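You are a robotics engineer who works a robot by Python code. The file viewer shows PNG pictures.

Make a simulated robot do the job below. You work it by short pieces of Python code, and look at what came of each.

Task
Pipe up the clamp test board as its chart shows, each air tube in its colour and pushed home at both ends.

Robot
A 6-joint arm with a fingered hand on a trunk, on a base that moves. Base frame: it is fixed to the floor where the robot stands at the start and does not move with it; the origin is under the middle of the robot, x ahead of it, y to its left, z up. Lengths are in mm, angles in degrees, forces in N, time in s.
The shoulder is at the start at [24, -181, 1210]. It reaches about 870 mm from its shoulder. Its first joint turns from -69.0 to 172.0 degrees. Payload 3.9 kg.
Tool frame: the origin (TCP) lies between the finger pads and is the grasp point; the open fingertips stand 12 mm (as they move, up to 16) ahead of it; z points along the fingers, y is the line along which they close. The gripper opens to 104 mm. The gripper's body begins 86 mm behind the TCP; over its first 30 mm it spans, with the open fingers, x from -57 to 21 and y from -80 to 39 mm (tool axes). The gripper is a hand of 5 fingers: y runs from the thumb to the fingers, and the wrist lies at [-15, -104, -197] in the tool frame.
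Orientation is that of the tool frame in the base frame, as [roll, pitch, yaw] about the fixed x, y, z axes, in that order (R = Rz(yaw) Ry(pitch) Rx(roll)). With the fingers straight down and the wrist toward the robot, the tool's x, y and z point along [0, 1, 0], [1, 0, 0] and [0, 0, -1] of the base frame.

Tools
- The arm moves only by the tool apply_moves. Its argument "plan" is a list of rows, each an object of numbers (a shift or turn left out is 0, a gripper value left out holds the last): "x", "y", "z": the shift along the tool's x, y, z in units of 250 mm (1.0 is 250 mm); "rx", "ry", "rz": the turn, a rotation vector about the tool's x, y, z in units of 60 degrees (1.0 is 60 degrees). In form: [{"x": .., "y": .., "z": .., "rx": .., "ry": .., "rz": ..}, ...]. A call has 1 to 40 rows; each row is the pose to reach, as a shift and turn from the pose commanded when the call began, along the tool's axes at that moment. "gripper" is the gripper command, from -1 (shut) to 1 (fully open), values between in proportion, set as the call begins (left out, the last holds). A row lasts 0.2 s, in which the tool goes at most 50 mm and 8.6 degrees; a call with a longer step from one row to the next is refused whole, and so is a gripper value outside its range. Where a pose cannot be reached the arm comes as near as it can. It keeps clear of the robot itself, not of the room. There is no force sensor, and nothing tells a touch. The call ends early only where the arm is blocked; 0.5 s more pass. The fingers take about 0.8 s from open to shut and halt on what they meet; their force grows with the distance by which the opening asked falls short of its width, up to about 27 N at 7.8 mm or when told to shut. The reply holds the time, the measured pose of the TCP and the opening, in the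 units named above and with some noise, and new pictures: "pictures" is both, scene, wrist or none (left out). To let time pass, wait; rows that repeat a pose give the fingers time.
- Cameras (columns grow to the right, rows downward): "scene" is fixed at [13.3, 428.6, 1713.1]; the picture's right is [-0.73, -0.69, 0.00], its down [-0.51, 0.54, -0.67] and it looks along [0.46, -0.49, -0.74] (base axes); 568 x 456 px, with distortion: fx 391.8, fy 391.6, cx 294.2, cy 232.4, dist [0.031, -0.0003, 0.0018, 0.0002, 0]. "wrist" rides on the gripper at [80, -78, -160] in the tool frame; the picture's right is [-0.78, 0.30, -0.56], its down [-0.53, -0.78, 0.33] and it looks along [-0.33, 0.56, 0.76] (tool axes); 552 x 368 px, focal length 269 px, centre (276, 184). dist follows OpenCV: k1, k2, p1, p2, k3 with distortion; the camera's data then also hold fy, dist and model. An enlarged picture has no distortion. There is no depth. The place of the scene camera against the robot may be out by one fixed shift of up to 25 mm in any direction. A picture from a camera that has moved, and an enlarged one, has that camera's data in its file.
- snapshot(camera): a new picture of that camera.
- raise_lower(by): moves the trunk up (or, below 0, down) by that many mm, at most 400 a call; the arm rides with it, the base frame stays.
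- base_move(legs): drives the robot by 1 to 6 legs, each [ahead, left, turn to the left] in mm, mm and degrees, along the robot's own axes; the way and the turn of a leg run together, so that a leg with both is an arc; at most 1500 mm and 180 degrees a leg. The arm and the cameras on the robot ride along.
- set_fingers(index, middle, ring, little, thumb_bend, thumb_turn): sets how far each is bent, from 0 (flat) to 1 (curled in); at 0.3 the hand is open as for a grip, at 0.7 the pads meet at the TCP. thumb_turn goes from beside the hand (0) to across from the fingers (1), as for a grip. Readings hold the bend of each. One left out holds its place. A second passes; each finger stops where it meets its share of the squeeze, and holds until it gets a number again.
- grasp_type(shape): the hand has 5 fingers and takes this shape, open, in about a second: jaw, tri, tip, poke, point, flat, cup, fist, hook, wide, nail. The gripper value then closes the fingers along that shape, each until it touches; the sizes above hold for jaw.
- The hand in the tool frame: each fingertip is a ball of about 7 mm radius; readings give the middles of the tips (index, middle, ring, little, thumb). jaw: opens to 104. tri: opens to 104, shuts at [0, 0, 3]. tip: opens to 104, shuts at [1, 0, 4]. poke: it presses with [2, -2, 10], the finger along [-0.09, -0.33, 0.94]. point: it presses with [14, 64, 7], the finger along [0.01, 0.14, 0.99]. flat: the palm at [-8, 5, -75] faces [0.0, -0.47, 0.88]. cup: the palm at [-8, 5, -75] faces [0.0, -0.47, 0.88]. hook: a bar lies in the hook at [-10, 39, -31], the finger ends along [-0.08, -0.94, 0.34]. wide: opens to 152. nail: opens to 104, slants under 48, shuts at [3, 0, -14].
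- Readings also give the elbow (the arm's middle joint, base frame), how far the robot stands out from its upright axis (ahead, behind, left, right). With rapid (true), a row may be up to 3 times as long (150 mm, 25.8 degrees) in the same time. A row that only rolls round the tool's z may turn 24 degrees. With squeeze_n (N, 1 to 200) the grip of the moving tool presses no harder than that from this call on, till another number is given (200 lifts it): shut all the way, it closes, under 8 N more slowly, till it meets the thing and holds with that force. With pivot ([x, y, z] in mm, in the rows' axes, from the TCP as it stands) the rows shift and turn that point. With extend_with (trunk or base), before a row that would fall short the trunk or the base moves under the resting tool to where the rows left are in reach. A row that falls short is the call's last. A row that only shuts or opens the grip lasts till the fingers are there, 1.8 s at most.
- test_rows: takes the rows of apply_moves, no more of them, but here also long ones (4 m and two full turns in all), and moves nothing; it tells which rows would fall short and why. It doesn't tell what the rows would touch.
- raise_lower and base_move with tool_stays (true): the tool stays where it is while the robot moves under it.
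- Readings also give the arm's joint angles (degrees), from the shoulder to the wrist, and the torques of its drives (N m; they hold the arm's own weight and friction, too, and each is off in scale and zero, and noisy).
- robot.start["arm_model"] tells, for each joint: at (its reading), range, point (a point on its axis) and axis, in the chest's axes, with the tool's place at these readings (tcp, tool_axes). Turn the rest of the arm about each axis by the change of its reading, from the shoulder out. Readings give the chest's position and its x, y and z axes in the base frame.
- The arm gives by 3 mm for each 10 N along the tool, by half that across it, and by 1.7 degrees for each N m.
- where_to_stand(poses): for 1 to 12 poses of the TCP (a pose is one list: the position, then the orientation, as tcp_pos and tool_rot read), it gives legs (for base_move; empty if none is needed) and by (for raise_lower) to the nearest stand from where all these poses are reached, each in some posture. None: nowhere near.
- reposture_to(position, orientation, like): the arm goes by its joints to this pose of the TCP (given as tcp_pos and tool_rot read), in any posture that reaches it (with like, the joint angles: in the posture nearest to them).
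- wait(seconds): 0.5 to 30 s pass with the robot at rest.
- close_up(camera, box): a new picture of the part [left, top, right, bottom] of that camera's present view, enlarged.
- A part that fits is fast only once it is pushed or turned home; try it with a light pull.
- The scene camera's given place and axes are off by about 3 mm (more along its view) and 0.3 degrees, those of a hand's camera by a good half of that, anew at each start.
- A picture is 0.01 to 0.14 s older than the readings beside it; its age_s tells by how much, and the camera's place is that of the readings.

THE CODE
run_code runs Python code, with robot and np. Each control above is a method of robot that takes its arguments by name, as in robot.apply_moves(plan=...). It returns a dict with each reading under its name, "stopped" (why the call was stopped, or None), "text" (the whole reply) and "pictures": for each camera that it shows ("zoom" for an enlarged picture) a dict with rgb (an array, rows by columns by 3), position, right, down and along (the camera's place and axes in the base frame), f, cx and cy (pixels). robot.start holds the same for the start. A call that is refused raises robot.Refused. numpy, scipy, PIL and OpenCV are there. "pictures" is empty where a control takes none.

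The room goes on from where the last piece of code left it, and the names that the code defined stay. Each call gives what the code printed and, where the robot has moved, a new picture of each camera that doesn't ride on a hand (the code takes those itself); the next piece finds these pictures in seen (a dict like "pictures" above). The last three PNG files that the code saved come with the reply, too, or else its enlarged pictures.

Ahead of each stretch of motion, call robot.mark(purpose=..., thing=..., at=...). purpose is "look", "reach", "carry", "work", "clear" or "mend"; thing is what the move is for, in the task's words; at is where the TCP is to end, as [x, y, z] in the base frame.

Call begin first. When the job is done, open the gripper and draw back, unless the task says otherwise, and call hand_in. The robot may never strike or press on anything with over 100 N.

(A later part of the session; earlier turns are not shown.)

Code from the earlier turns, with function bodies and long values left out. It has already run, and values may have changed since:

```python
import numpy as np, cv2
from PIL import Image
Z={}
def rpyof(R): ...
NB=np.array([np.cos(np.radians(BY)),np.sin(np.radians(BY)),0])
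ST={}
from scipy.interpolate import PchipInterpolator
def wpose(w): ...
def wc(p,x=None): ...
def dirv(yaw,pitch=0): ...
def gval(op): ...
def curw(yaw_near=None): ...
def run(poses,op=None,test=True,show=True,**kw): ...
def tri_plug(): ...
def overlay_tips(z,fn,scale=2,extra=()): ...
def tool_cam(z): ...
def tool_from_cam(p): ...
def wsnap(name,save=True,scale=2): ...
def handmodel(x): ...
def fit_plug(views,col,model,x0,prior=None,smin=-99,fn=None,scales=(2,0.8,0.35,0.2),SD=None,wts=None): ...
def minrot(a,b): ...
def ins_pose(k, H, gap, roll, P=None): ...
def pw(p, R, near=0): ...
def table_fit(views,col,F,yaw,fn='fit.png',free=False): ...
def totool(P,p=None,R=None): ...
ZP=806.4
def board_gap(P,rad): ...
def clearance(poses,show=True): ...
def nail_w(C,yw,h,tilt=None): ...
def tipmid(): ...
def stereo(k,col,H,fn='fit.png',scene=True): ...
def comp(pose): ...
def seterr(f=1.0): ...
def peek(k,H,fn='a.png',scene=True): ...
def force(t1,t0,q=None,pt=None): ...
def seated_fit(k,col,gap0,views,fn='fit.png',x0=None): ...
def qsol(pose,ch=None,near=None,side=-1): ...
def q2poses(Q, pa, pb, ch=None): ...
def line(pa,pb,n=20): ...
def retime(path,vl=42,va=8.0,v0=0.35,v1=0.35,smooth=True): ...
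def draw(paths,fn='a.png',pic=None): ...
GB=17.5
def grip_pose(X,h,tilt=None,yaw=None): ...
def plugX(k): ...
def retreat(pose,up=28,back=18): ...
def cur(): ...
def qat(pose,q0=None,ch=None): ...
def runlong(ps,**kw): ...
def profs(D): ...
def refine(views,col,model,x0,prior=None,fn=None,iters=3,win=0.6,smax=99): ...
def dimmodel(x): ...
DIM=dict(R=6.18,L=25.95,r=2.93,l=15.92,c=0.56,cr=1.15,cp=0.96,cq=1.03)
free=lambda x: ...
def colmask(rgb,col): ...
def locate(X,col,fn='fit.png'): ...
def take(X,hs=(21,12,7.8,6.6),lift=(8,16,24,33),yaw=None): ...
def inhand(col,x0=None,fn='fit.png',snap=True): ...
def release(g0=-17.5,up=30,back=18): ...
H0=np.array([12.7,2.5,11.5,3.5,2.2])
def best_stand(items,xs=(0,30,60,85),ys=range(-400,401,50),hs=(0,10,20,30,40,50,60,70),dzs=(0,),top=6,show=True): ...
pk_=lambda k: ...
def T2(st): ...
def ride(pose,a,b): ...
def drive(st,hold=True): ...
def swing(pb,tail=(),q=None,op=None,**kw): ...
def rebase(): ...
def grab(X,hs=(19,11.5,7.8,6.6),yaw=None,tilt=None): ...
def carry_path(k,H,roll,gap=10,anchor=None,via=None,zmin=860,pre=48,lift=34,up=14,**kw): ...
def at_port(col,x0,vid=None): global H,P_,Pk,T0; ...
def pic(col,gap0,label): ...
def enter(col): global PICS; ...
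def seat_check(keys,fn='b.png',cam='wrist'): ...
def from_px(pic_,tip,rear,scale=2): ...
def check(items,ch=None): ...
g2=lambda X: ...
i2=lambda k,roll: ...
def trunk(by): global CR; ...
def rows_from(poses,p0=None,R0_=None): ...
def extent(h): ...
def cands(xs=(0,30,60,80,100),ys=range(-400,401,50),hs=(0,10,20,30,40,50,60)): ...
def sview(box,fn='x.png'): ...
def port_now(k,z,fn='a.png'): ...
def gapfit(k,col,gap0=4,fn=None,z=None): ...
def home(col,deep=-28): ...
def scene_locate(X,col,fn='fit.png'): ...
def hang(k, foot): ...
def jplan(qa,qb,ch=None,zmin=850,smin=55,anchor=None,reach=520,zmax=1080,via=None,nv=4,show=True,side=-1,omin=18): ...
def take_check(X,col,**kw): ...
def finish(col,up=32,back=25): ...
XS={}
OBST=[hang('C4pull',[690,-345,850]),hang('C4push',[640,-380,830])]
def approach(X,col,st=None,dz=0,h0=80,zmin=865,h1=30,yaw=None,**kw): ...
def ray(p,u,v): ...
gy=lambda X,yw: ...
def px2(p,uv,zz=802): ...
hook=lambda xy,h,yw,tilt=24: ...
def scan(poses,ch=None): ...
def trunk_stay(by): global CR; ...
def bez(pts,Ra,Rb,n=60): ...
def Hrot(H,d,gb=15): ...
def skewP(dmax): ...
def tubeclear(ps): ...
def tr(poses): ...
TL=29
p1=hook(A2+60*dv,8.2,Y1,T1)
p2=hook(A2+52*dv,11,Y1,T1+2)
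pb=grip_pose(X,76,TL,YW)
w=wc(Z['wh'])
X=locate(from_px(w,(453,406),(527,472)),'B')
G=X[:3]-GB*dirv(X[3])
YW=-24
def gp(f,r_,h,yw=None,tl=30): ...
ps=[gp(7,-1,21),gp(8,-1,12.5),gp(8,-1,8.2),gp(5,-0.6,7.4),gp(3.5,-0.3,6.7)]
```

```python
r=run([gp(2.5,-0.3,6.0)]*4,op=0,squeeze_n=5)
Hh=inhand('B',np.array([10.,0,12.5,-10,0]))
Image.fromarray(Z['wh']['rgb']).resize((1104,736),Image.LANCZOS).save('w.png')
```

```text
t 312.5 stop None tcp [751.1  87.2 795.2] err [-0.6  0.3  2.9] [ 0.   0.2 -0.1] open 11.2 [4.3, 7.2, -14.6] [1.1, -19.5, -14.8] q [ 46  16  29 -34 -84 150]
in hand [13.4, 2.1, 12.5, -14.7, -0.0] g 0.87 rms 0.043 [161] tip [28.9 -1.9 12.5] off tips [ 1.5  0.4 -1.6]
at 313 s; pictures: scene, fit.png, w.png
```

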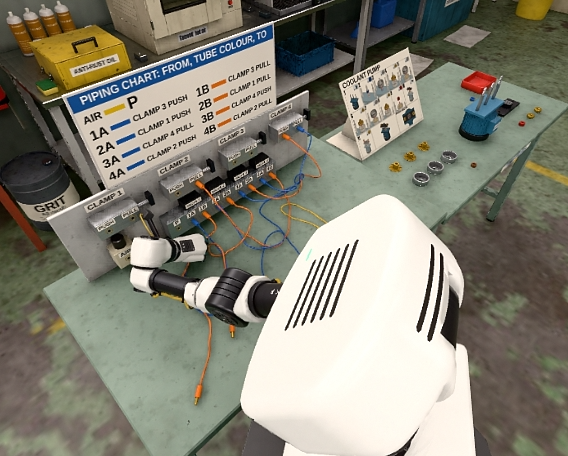

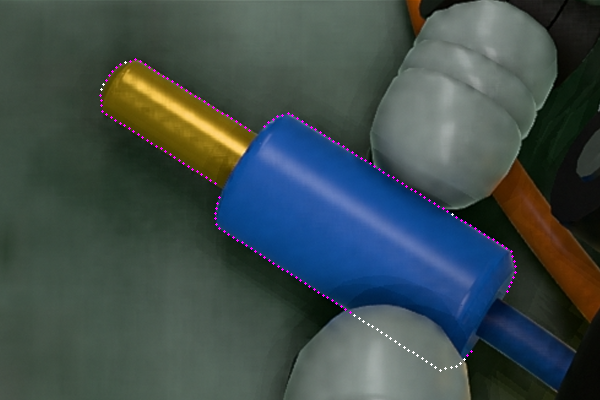

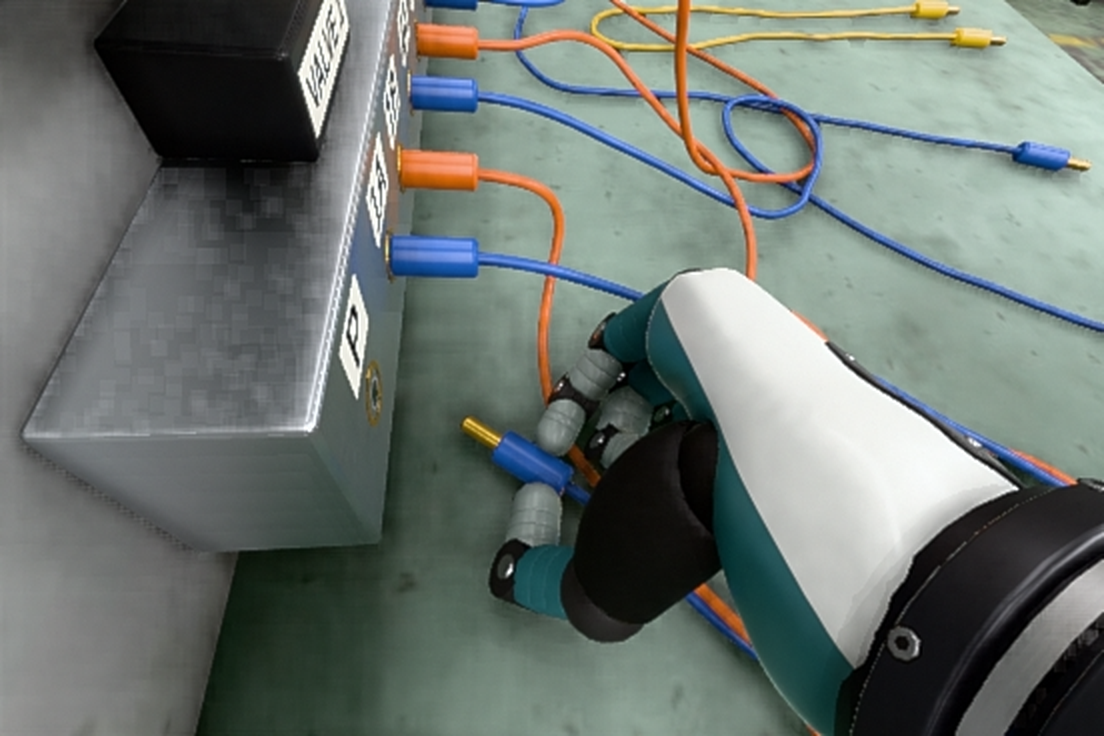

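```python
K='C3push';ROLL=15
robot.mark(purpose='carry',thing='blue air tube plug to clamp 3 push',at=ins_pose(K,H0,10,ROLL)[0].tolist())
r=run([gp(2.5,-0.3,h) for h in (7.3,8.4,9.2,9.8,11,14,20)]+[gp(0,1,27),gp(-4,3,34)])
Hh=inhand('B',np.array([13.,0,11.5,-10,0]))
Image.fromarray(Z['wh']['rgb']).resize((1104,736),Image.LANCZOS).save('w.png')
```

```text
t 315.0 stop None tcp [745.1  90.3 820.6] err [0.1 0.3 0.3] [ 0.2  0.2 -0.1] open 3.9 [3.3, 8.5, -11.5] [2.6, -14.1, -14.8] q [ 42  16  41 -33 -91 146]
in hand [15.4, 0.3, 9.3, -4.5, 3.9] g 0.76 rms 0.054 [152] tip [31.3 -0.9 10.4] off tips [ 2.  -1.1 -4.7]
at 315 s; pictures: scene, fit.png, w.png
```

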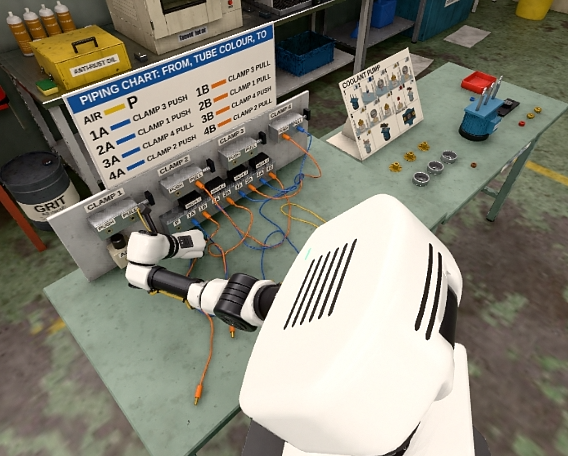

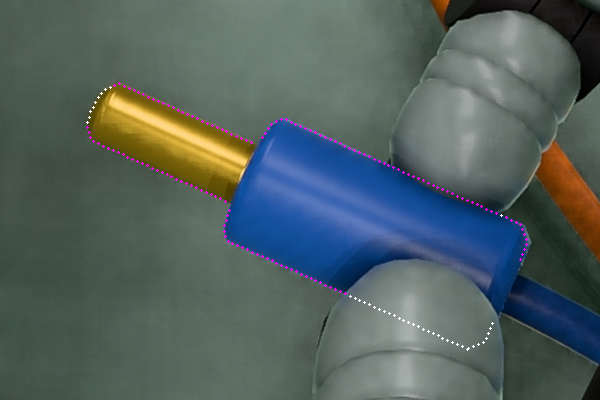

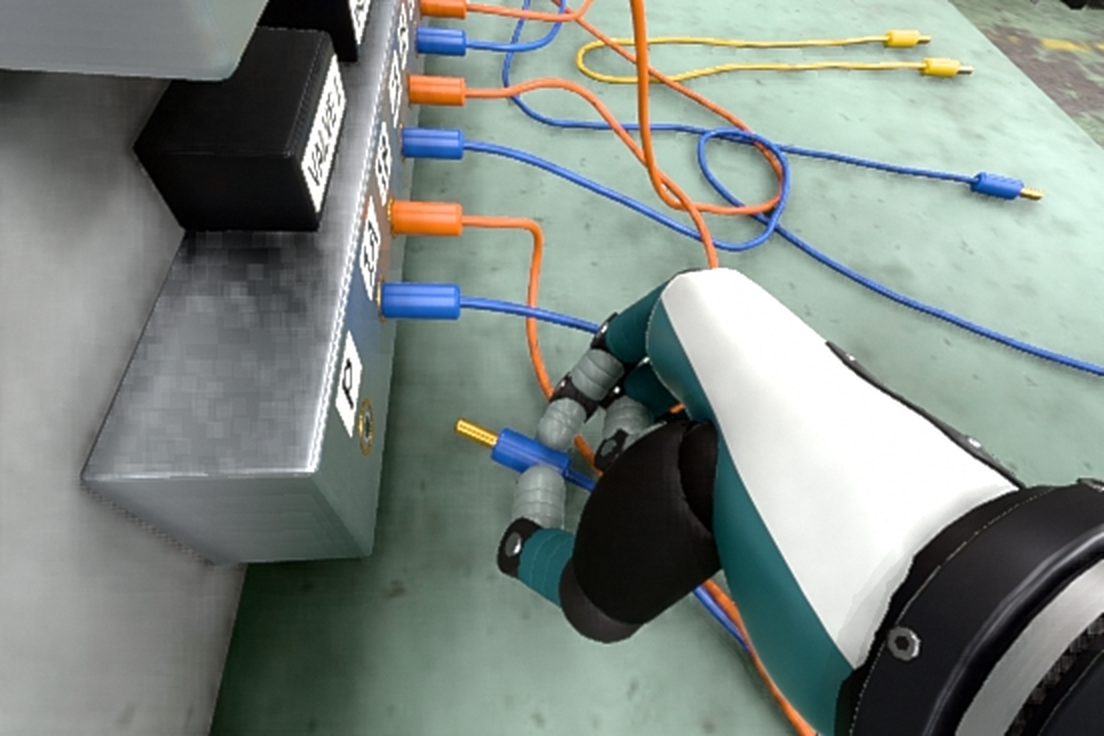

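```python
H1=Hh.copy()
w=wc(Z['wh']);zs=sview([180,160,330,280])
items={'C3push':[ins_pose('C3push',H1,-28,15),ins_pose('C3push',H1,100,15)],'O1a':g2(np.array([430,320,ZP,140,0.])),'O1a2':g2(np.array([500,250,ZP,150,0.])),'C3pull':i2('C3pull',15),'Ya':g2(XS['Ya']),'P':i2('P',5)}
allp=[p for v in items.values() for p in v]
sts_,S=best_stand(allp,xs=(0,20,40),ys=range(-50,201,50),hs=(20,30,40,50),dzs=(0,40,80),show=False)
Sg=S.reshape(len(sts_),-1,2).min(-1);print(list(items))
for tot in (Sg[:,:4].min(1),Sg.min(1)):
    for i in np.argsort(-tot)[:5]: print('  ',sts_[i],np.round(Sg[i]).astype(int))
    print()
```

```text
x (453, 568, 3) 1479.8 431.5 273.5
['C3push', 'O1a', 'O1a2', 'C3pull', 'Ya', 'P']
   (20, 150, 30, 80) [17 19 33 19 14 -9]
   (0, 150, 30, 40) [16 21 32 17 13 -9]
   (0, 50, 40, 80) [15 19 30 18 13 -9]
   (0, 150, 30, 80) [21 21 30 15 11 -9]
   (0, 100, 30, 80) [18 14 28 18 18 -9]

   (40, 200, 20, 0) [13 11 20 19 13  3]
   (0, -50, 20, 0) [11 -9  4 15 14 -9]
   (0, -50, 20, 80) [10 -9 -9  8 13 -9]
   (0, -50, 20, 40) [15 -9 -9 14 13 -9]
   (0, -50, 30, 40) [ 8  0 14 12 20 -9]
at 315 s; pictures: x.png
```

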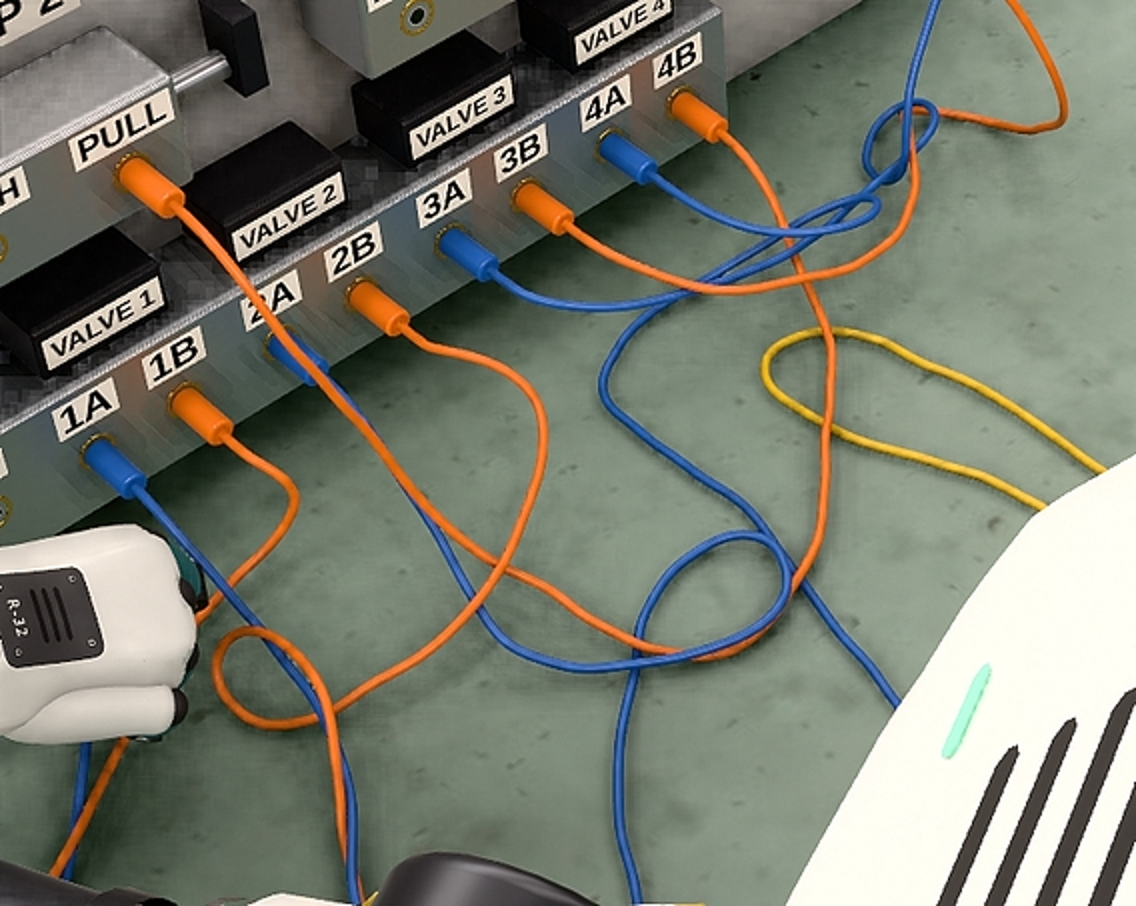

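```python
def tri_poly(pa_,La,pb_,Lb):
    Lb=np.array(Lb,float);t=np.linspace(0,len(Lb)-1,300);U=np.c_[np.interp(t,np.arange(len(Lb)),Lb[:,0]),np.interp(t,np.arange(len(Lb)),Lb[:,1])];out=[]
    for uv in La:
        o1,d1=ray(pa_,(uv[0]+.5)/2-.5,(uv[1]+.5)/2-.5);best=None
        for u in U:
            o2,d2=ray(pb_,(u[0]+.5)/2-.5,(u[1]+.5)/2-.5);s=np.linalg.lstsq(np.c_[d1,-d2],o2-o1,rcond=None)[0];P1,P2=o1+s[0]*d1,o2+s[1]*d2;e=np.linalg.norm(P1-P2)
            if best is None or e<best[0]: best=(e,(P1+P2)/2)
        out.append(np.r_[best[1],best[0]])
    return np.array(out)
T=tri_poly(w,[(637,2),(642,80),(648,160),(672,195),(720,212),(775,200)],zs,[(180,207),(245,285),(310,370),(375,445),(430,515),(500,565),(570,605),(640,645),(720,657),(780,610)]);print(np.round(T,1))
OBST[2]=PchipInterpolator(np.arange(8),np.vstack([[[768,-2,975],[742,-5,958]],T[:,:3]]))(np.linspace(0,7,22))
st=(20,140,30);dz=60
pg=ins_pose(K,H1,130,ROLL);pg=(pg[0]+[0,10,-dz],pg[1]);pre=ride(pg,st,ST['base']);print(pre[0],rpyof(pre[1]));check([('pre',pre)])
pa=cur();ps=retime(bez([pa[0],pa[0]+[-35,10,45],pre[0]+[25,45,-10],pre[0]],pa[1],pre[1]),vl=32,v0=.3,v1=.35);clearance(ps);tubeclear([pa]+ps)
b0=ST['base'].copy();tubeclear([ride(pre,b0,b0+(np.array(st)-b0)*t) for t in np.linspace(0,1,12)]);print(tr(ps))
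```

```text
[[715.4  -7.3 932.    0.3]
 [705.2 -15.8 904.3   0.1]
 [689.8 -28.3 863.6   0.1]
 [669.1 -37.6 837.9   0.1]
 [627.4 -58.6 809.9   0.1]
 [582.6 -79.3 801.6   0. ]]
[637.6  39.4 906.5] [-163.1  -26.3   -5. ]
pre (array([-10,  60, 114,  25, -94, 150]), 'marg 21 sv 0.13')
clear board/table {'cam': (20, 195), 'stalk': (56, 183), 'body': (68, 60), 'thumbbase': (48, 64), 'knuck': (82, 47), 'wrist': (68, 133), 'little': (108, 33), 'ring': (95, 33), 'mid': (85, 38)}
tubes {'cam': 157, 'stalk': 182, 'body': 99, 'thumbbase': 118, 'knuck': 67, 'wrist': 185, 'little': 113, 'ring': 91, 'mid': 72, 'tips': 68, 'pin': 73}
tubes {'cam': 169, 'stalk': 188, 'body': 108, 'thumbbase': 101, 'knuck': 89, 'wrist': 193, 'little': 110, 'ring': 95, 'mid': 80, 'tips': 55, 'pin': 63}
every row is in reach
at 315 s; pictures: scene
```

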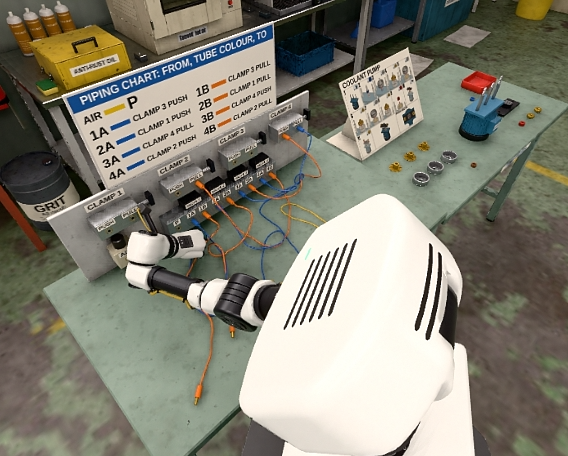

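```python
run(ps);trunk(dz)
r=drive(st);assert not r['stopped']
Hh=inhand('B',H1);Image.fromarray(Z['wh']['rgb']).resize((1104,736),Image.LANCZOS).save('w.png')
zs=sview([130,190,330,410])
```

```text
t 317.3 stop None tcp [636.1  40.2 906.2] err [-1.5  0.8 -0.3] [ 0.   0.  -0.2] open 3.6 [3.8, 7.0, -12.5] [2.6, -14.1, -14.8] q [ -8  58 115  24 -96 149]
t 318.6 stop None tcp [637.7, 38.9, 966.3] [-163.0, -26.3, -5.2] open 3.6 idx [3.8, 7.0, -12.5] thumb [2.6, -14.1, -14.8] 
  q [-6.3, 54.3, 0.0, 113.1, 21.3, -97.8, 144.6] base [28.8, 295.9, 30.4] chest [8.8, 279.4, 1300.4]
[ -25.6   -4.1 1300.4] [ 0.2  0.5 -0. ] [-404.0, 53.0]
clear board/table {'cam': (191, 348), 'stalk': (234, 340), 'body': (181, 203), 'thumbbase': (172, 214), 'knuck': (170, 179), 'wrist': (249, 297), 'little': (206, 170), 'ring': (186, 165), 'mid': (170, 167)}
leg [ -86.  -130.3] -0.3999999999999986
t 321.0 stop None tcp [627.5, -124.1, 968.1] [-163.2, -26.2, -5.6] open 3.6 idx [3.8, 7.0, -12.5] thumb [2.6, -14.1, -14.8] 
  q [-6.1, 54.3, 0.0, 113.3, 21.3, -98.1, 144.6] base [25.6, 137.5, 30.0] chest [2.3, 120.5, 1300.3]
ridden aim - measured [ 3.5 -0.2 -1.8]
in hand [15.5, 1.3, 12.0, -0.8, 14.9] g 0.60 rms 0.050 [120] tip [31.   1.1 16.1] off tips [ 2.6 -2.  -5.9]
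x (453, 568, 3) 812.1 416.1 87.9
at 321 s; pictures: scene, fit.png, w.png, x.png
```

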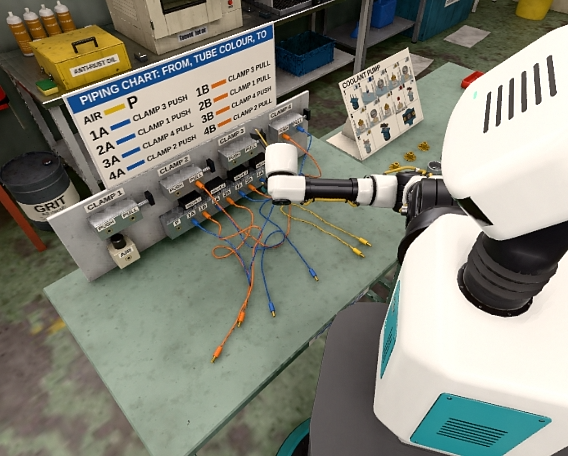

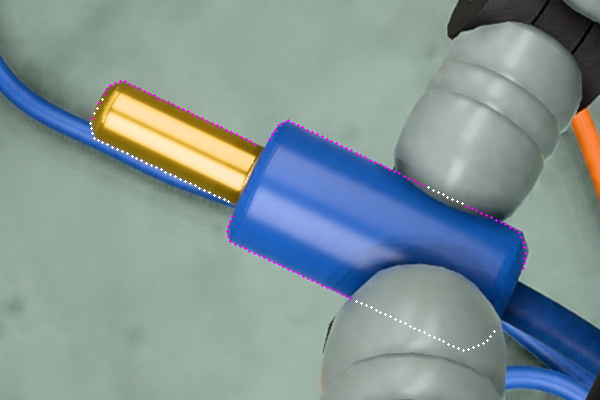

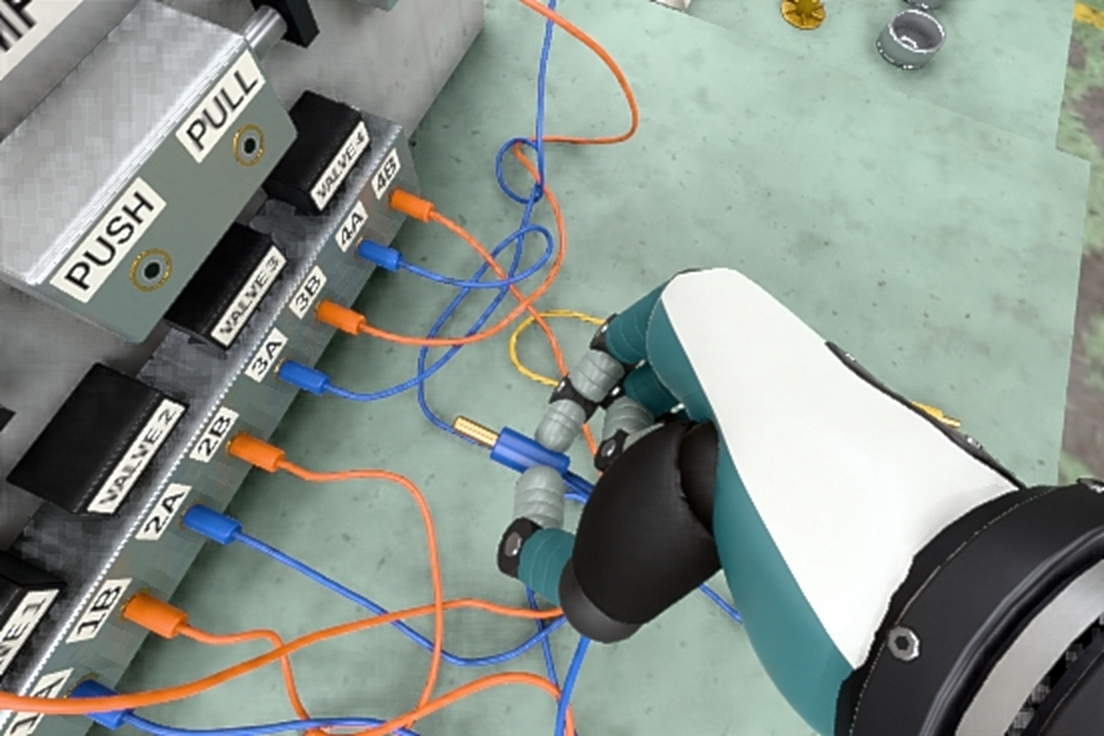

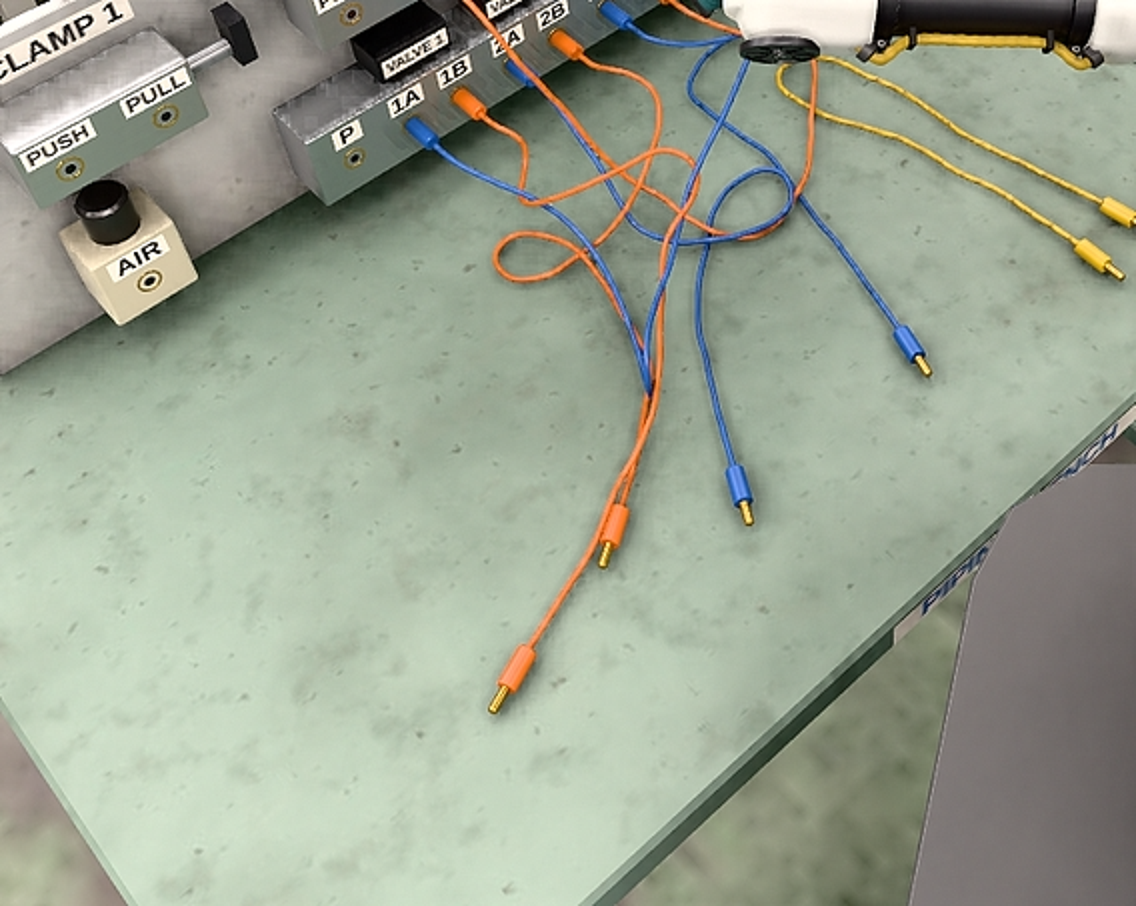

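```python
H1=Hh.copy();Ha=H1.copy();Ha[4]=11
pa=cur();pc=ins_pose(K,Ha,30,ROLL);pd=ins_pose(K,Ha,13,ROLL)
ps=retime(bez([pa[0],pa[0]+[30,-3,0],pc[0]-30*NB,pc[0]],pa[1],pc[1])+line(pc,pd),vl=30,v0=.3,v1=.15);clearance(ps);tubeclear(ps)
for pt in (15,10,5):
    Hx=H1.copy();Hx[4]=pt;clearance([ins_pose(K,Hx,-22,ROLL)])
run(ps);at_port('B',H1)
```

```text
clear board/table {'cam': (49, 348), 'stalk': (94, 343), 'body': (65, 206), 'thumbbase': (56, 217), 'knuck': (52, 181), 'wrist': (115, 300), 'little': (91, 172), 'ring': (72, 168), 'mid': (56, 169)}
tubes {'cam': 197, 'stalk': 195, 'body': 127, 'thumbbase': 106, 'knuck': 134, 'wrist': 174, 'little': 150, 'ring': 157, 'mid': 149, 'tips': 113, 'pin': 136}
clear board/table {'cam': (2, 347), 'stalk': (47, 346), 'body': (35, 216), 'thumbbase': (28, 222), 'knuck': (15, 189), 'wrist': (68, 316), 'little': (54, 183), 'ring': (36, 175), 'mid': (20, 174)}
clear board/table {'cam': (17, 348), 'stalk': (61, 344), 'body': (36, 210), 'thumbbase': (29, 219), 'knuck': (18, 184), 'wrist': (83, 308), 'little': (56, 177), 'ring': (38, 171), 'mid': (21, 171)}
clear board/table {'cam': (33, 348), 'stalk': (76, 341), 'body': (38, 204), 'thumbbase': (30, 215), 'knuck': (22, 179), 'wrist': (98, 299), 'little': (57, 171), 'ring': (39, 166), 'mid': (23, 167)}
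t 322.9 stop None tcp [ 742.6 -133.7  965.4] err [ 0.3  1.6 -0.6] [-0.2 -0.1 -0. ] open 3.4 [3.8, 7.0, -12.5] [2.6, -14.1, -14.8] q [ 32  36  71   4 -97 113]
in hand [15.8, 1.2, 11.8, -3.4, 8.6] g 0.73 rms 0.052 [148] tip [31.6  0.3 14.1] off tips [ 2.6 -1.3 -4.3]
port C3push score 0.58 across 0.02
err [ 1.6  2.  -1.1]
at 323 s; pictures: scene, fit.png, w.png, a.png
```

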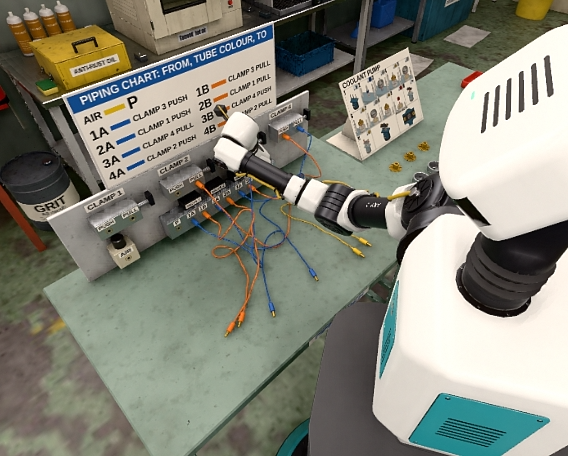

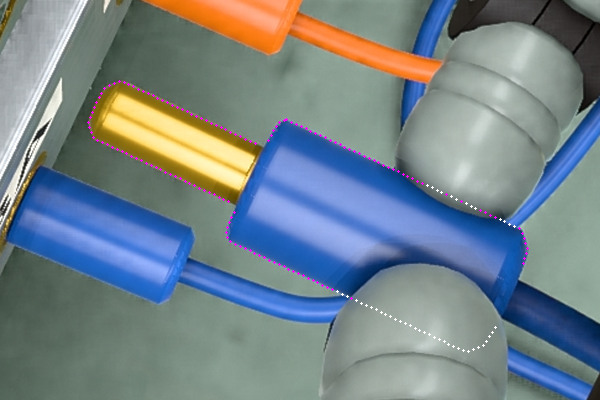

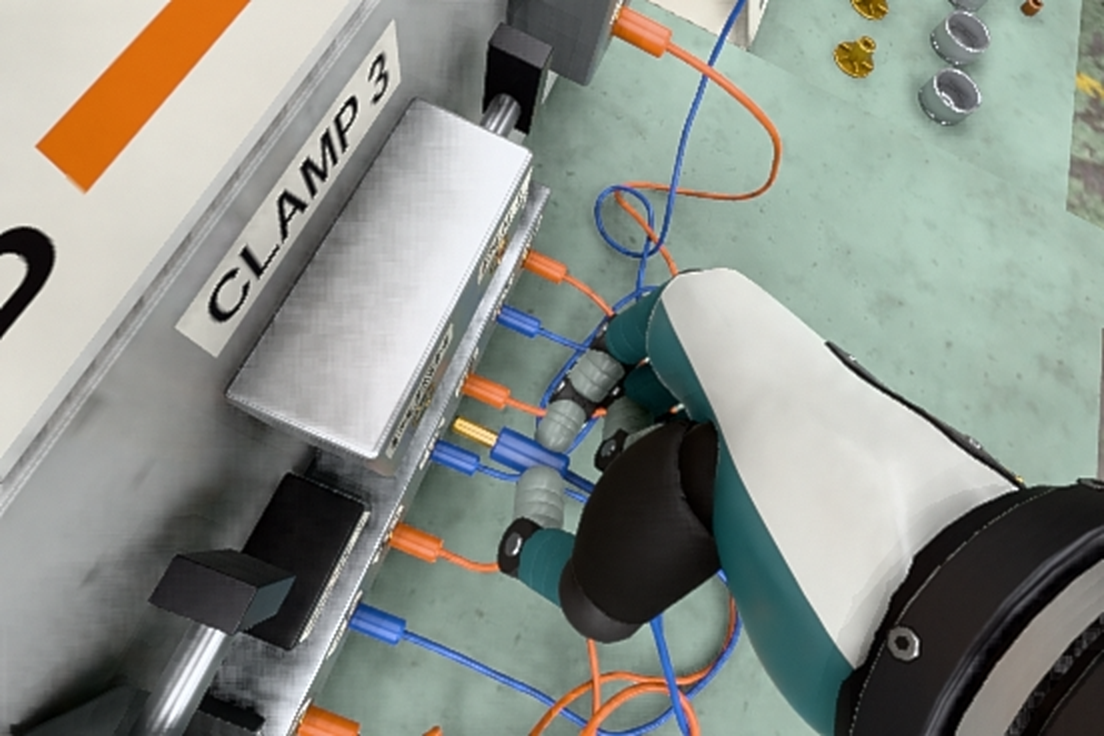

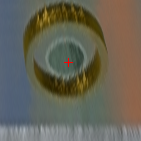

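```python
P_=skewP(-2)
print(finish('B',back=32))
```

```text
clear board/table {'cam': (23, 348), 'stalk': (67, 343), 'body': (37, 208), 'thumbbase': (30, 217), 'knuck': (19, 182), 'wrist': (89, 305), 'little': (56, 174), 'ring': (38, 169), 'mid': (22, 169)}
t 324.7 stop None tcp [ 760.7 -137.1  966.6] err [-1.3 -0.5  1.3] [-0.1  0.2  0.2] open 2.9 [3.8, 7.0, -12.5] [2.9, -13.3, -15.3] q [ 33  36  68   4 -92 112]
C3push gap 11.1 yaw 1.0 off 0.6 0.52
    in gap 11.1 hand 10.7 force [ 2.8 -0.  -0.7]
entered True
t 326.9 stop None tcp [ 774.3 -137.8  965.1] err [-9.1 -0.3 -0.3] [-0.3  0.5 -0.1] open 0.1 [4.0, 7.6, -11.0] [0.1, -13.6, -14.9] q [ 39  34  58   0 -89 111]
C3push gap -0.5 yaw 1.3 off -0.4 0.5
    push gap -0.5 hand -3.2 force [19.6  0.   2.3]
t 327.7 stop None tcp [ 772.  -137.9  964.5] err [ 2.7 -1.  -0.8] [-0.1  0.1  0.1] open 0.1 [4.0, 7.6, -11.0] [2.7, -13.1, -13.9] q [ 36  35  63   1 -91 112]
C3push gap 0.8 yaw -0.8 off 1.0 0.54
    pull gap 0.8 hand 0.2 force [-6.9  4.   3. ]
rest -16.987579987192984
t 329.7 stop None tcp [ 743.8 -145.7 1003.1] err [-1.4  0.3  2.8] [-0.1  0.2 -0.1] open 23.7 [2.3, 19.1, -13.3] [2.1, -18.4, -14.4] q [  31   40   76    7 -100  114]
C3push gap -1.1 yaw -1.5 off 1.1 0.65
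True
at 330 s; pictures: scene, ins.png, b.png, w.png
```

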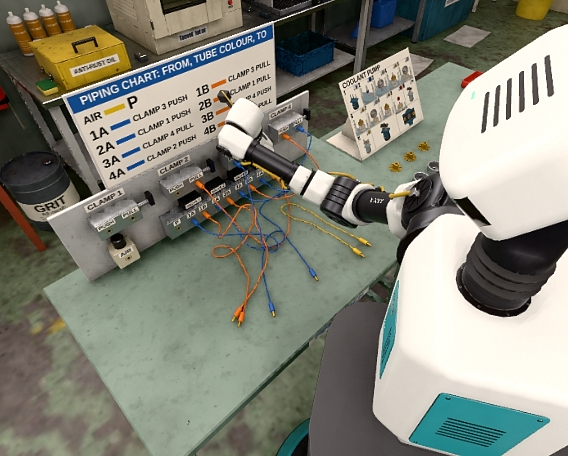

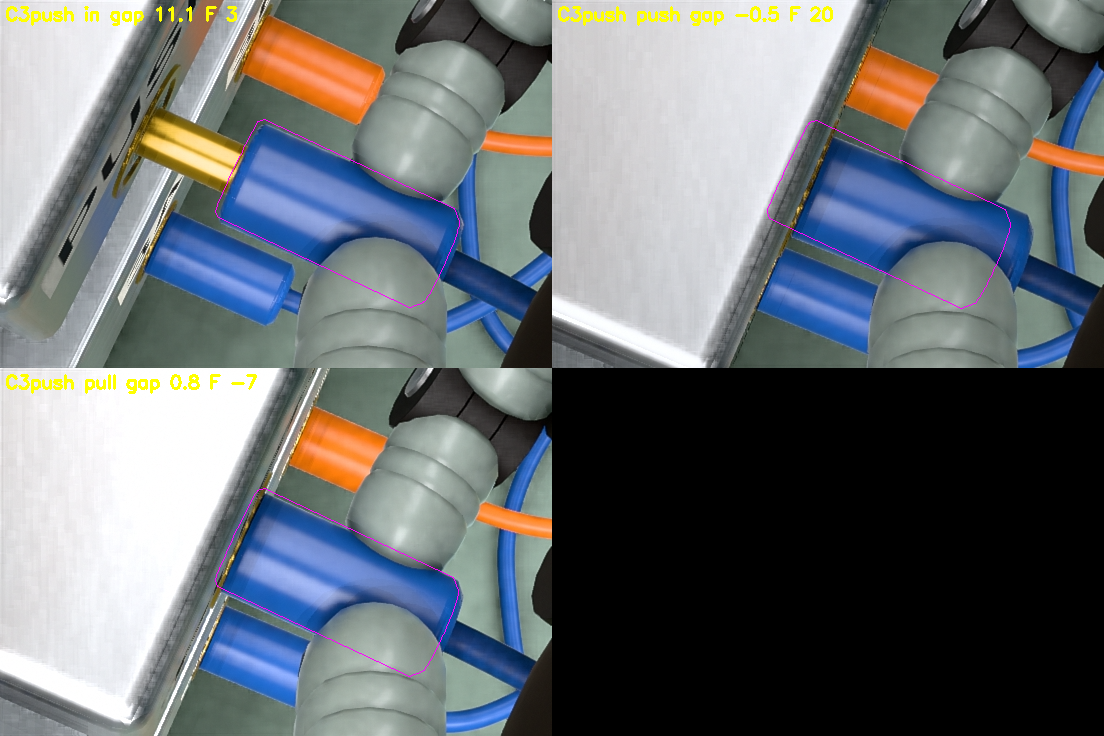

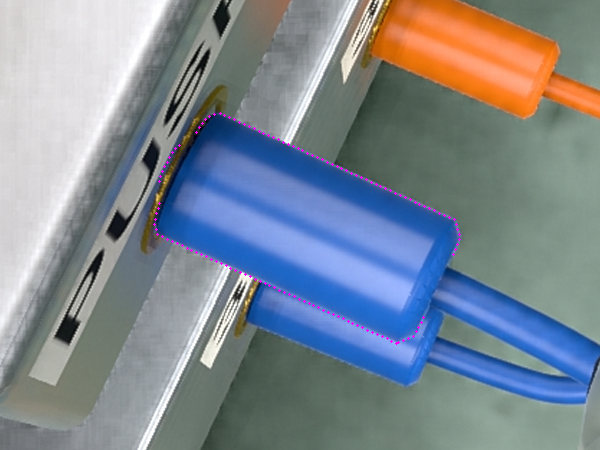

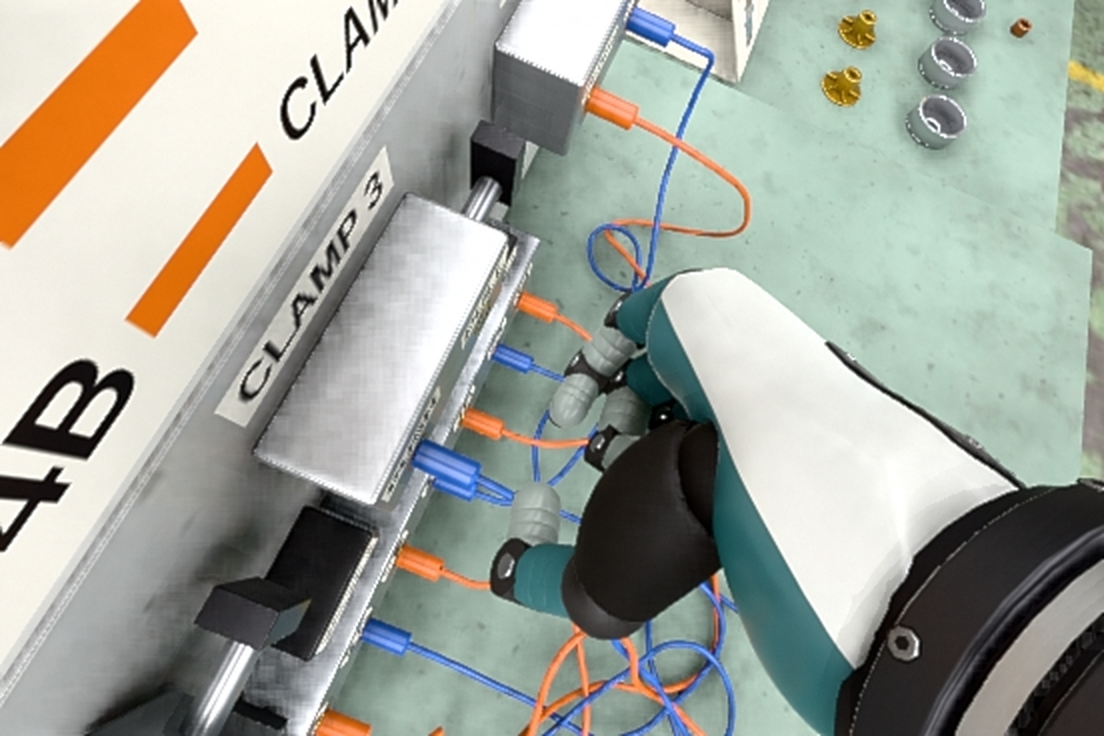

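```python
zs=sview([180,185,330,335],fn='x.png')
z2=sview([200,195,295,271],fn='a.png')
z3=sview([205,262,290,330],fn='b.png')
```

```text
x (453, 568, 3) 1185.7 402.2 143.5
x (453, 568, 3) 2337.1 562.0 223.0
x (453, 568, 3) 2618.0 595.2 -197.2
at 330 s; pictures: x.png, a.png, b.png
```

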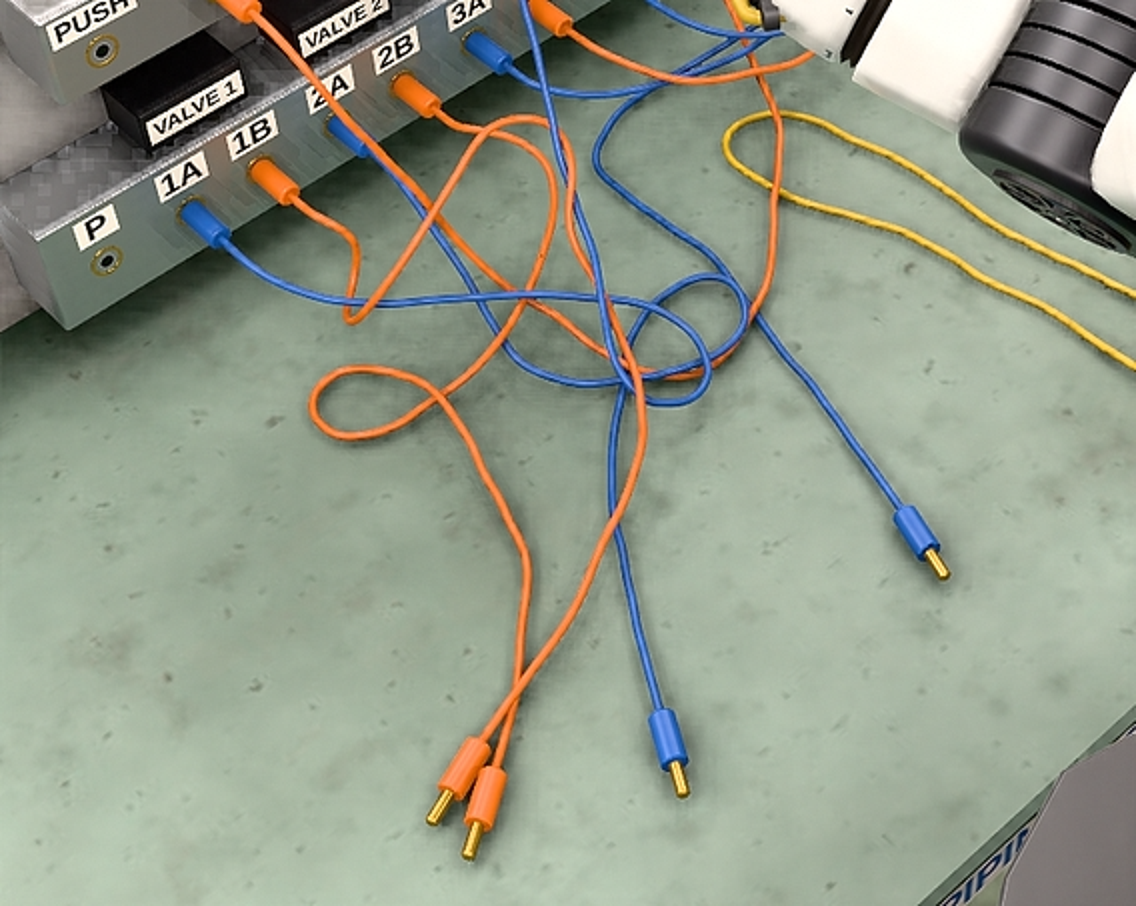

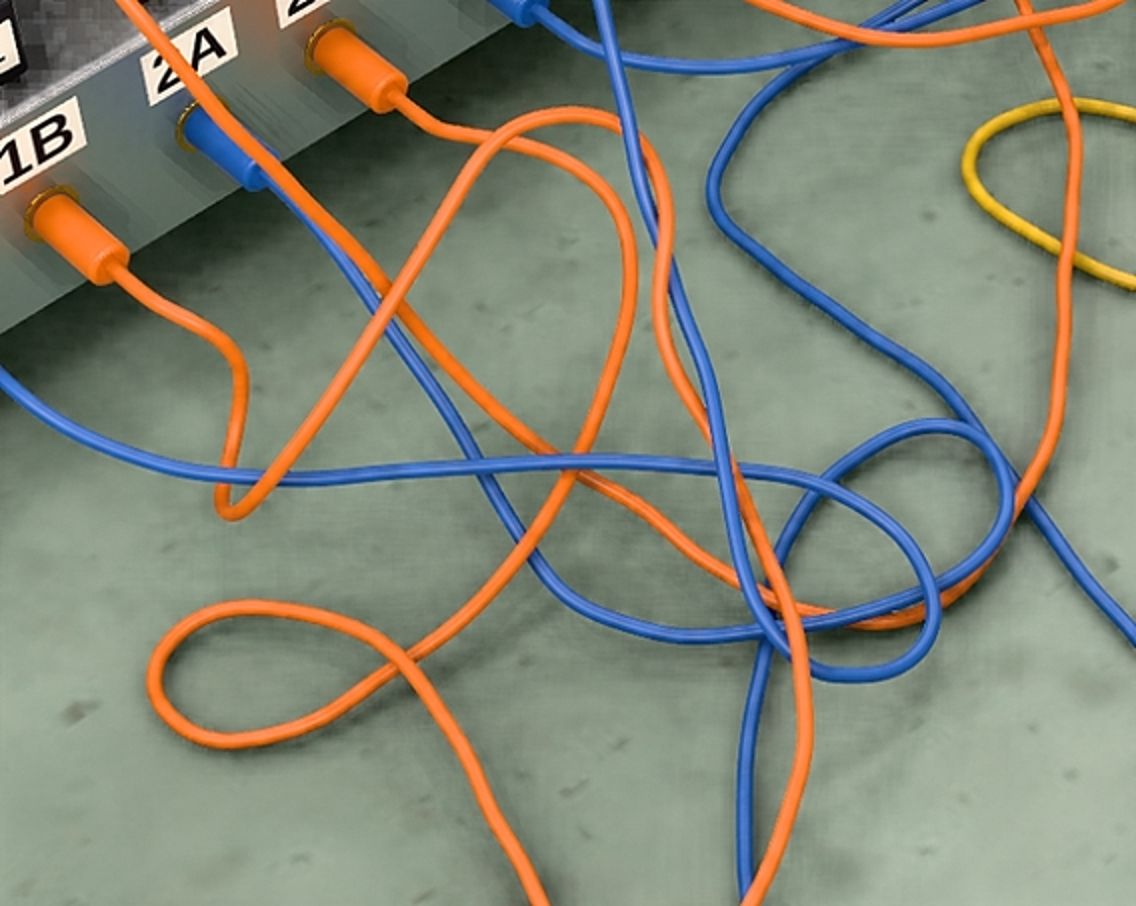

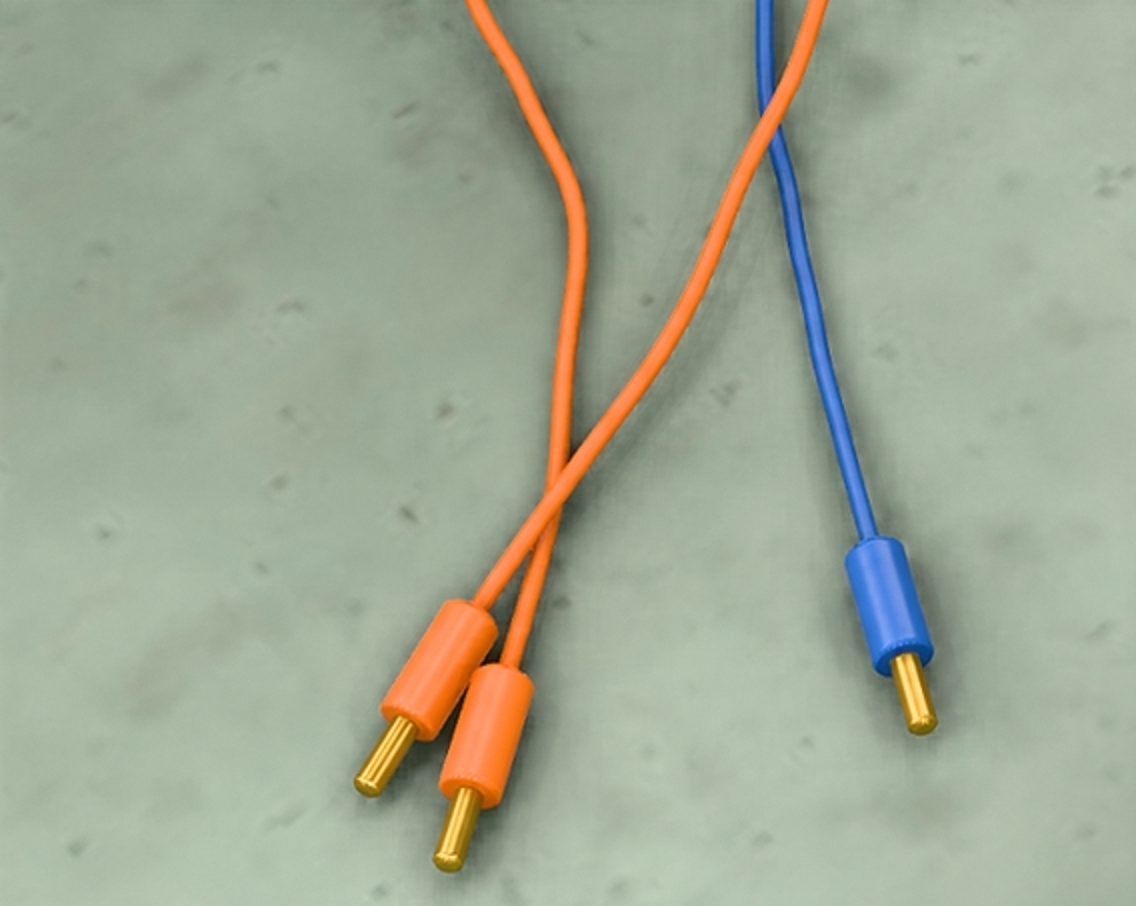

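```python
def fit2(z,Xa,Xb):
    # two plugs that touch: fit each with the other's picture area masked out
    out=[]
    for X1,X2 in ((Xa,Xb),(Xb,Xa)):
        m2=lambda x:(np.r_[x[:2],ZP],dirv(x[2]),DIM)
        x,rms=refine([z],'O',m2,np.r_[X1[:2],X1[3]],fn='fit%d.png'%len(out),iters=6,win=0.9);out.append(np.r_[x[:2],ZP,x[2]%360,0]);print(np.round(out[-1],1),refine.n)
    return out
Xa=from_px(z3,(368,788),(470,618));Xb=from_px(z3,(448,862),(503,682));print(Xa,Xb)
XS['O1a'],XS['O2a']=fit2(z3,Xa,Xb)
Image.fromarray(np.hstack([np.array(Image.open('fit%d.png'%i)) for i in (0,1)])).save('a.png')
import os;os.remove('fit0.png');os.remove('fit1.png')
Xo=XS['O2a'];f_,r_=dirv(Xo[3]),dirv(Xo[3]-90);T=Xo[:3]+16*f_
for nm,P in (('O1a tip',XS['O1a'][:3]+16*dirv(XS['O1a'][3])),('O1a front',XS['O1a'][:3]),('O1a rear',XS['O1a'][:3]-26*dirv(XS['O1a'][3])),('B2a',XS['B2a'][:3])): print(nm,'fwd %.1f right %.1f'%((P-T)@f_,(P-T)@r_))
```

```text
[479.7 153.  806.4 110.    0. ] [459.4 155.  806.4 123.1   0. ]
[479.9 153.  806.4 108.9   0. ] [111]
[459.5 155.1 806.4 123.1   0. ] [129]
O1a tip fwd -13.3 right 19.8
O1a front fwd -28.9 right 15.9
O1a rear fwd -54.1 right 9.6
B2a fwd -59.3 right -76.0
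at 330 s; pictures: a.png
```

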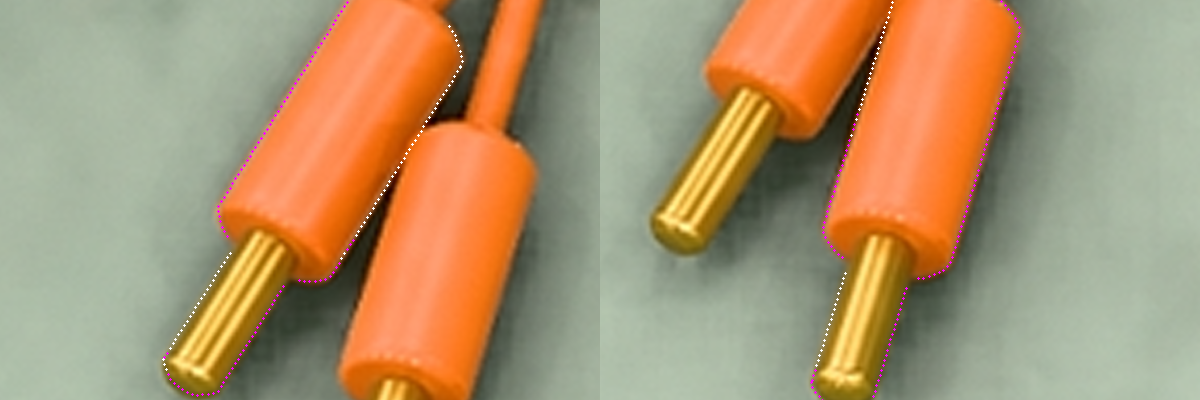

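```python
OBST.append(PchipInterpolator(np.arange(5),np.array([[763,-138,975],[725,-125,955],[675,-85,905],[620,-35,850],[570,10,820.]]))(np.linspace(0,4,14)))
OBST.append(PchipInterpolator(np.arange(4),np.array([[700,25,840],[690,-20,890],[675,-65,925],[650,-70,895.]]))(np.linspace(0,3,8)))
YH,TH=Xo[3],10
A=(T-4*f_)[:2];B=(T+22*f_-70*r_)[:2]
check([('A',hook(A,8,YH,TH)),('B',hook(B,8,YH+25,TH)),('A30',hook(A,30,YH,TH))])
ps=swing(hook(A,75,YH,TH),[hook(A,28,YH,TH)],zmin=870,omin=30);tubeclear(ps)
for p,R in ps[::2]: print(np.round(p),np.round(rpyof(R)))
print(tr(ps))
```

```text
A (array([-11,   1, 111,  12, -64,  -1]), 'marg 24 sv 0.57')
B (array([-18,   7, 120,  30, -71, -23]), 'marg 24 sv 0.46')
A30 (array([-10,   1, 115,  11, -68,   0]), 'marg 24 sv 0.53')
jplan cost 30 marg 12 sv 0.32 tubes 35 TCP [[745, -146, 1000], [687, -85, 990], [632, -20, 957], [574, 44, 923], [513, 107, 891]]
20
clear board/table {'cam': (58, 173), 'stalk': (103, 174), 'body': (87, 64), 'thumbbase': (80, 59), 'knuck': (64, 48), 'wrist': (125, 147), 'little': (93, 38), 'ring': (74, 32), 'mid': (57, 32)}
tubes {'cam': 195, 'stalk': 211, 'body': 89, 'thumbbase': 91, 'knuck': 65, 'wrist': 194, 'little': 73, 'ring': 58, 'mid': 51, 'tips': 23, 'pin': 55}
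[ 741. -141. 1000.] [-165.  -20.   -4.]
[ 717. -115.  998.] [-169.  -17.    9.]
[687. -85. 990.] [-172.  -12.   24.]
[659. -52. 975.] [-173.   -8.   40.]
[631. -18. 956.] [-173.   -5.   55.]
[599.  18. 937.] [-172.   -4.   70.]
[563.  55. 917.] [-172.   -4.   86.]
[524.  96. 896.] [-174.   -6.  101.]
[477. 143. 871.] [-177.   -9.  116.]
[453. 166. 828.] [180. -10. 123.]
would fall short: row 18, 19, 20 (row 18: the arm would meet the robot's body; short by 9.0 mm and 2.0 degrees; the last pose is i
at 330 s; pictures: scene
```

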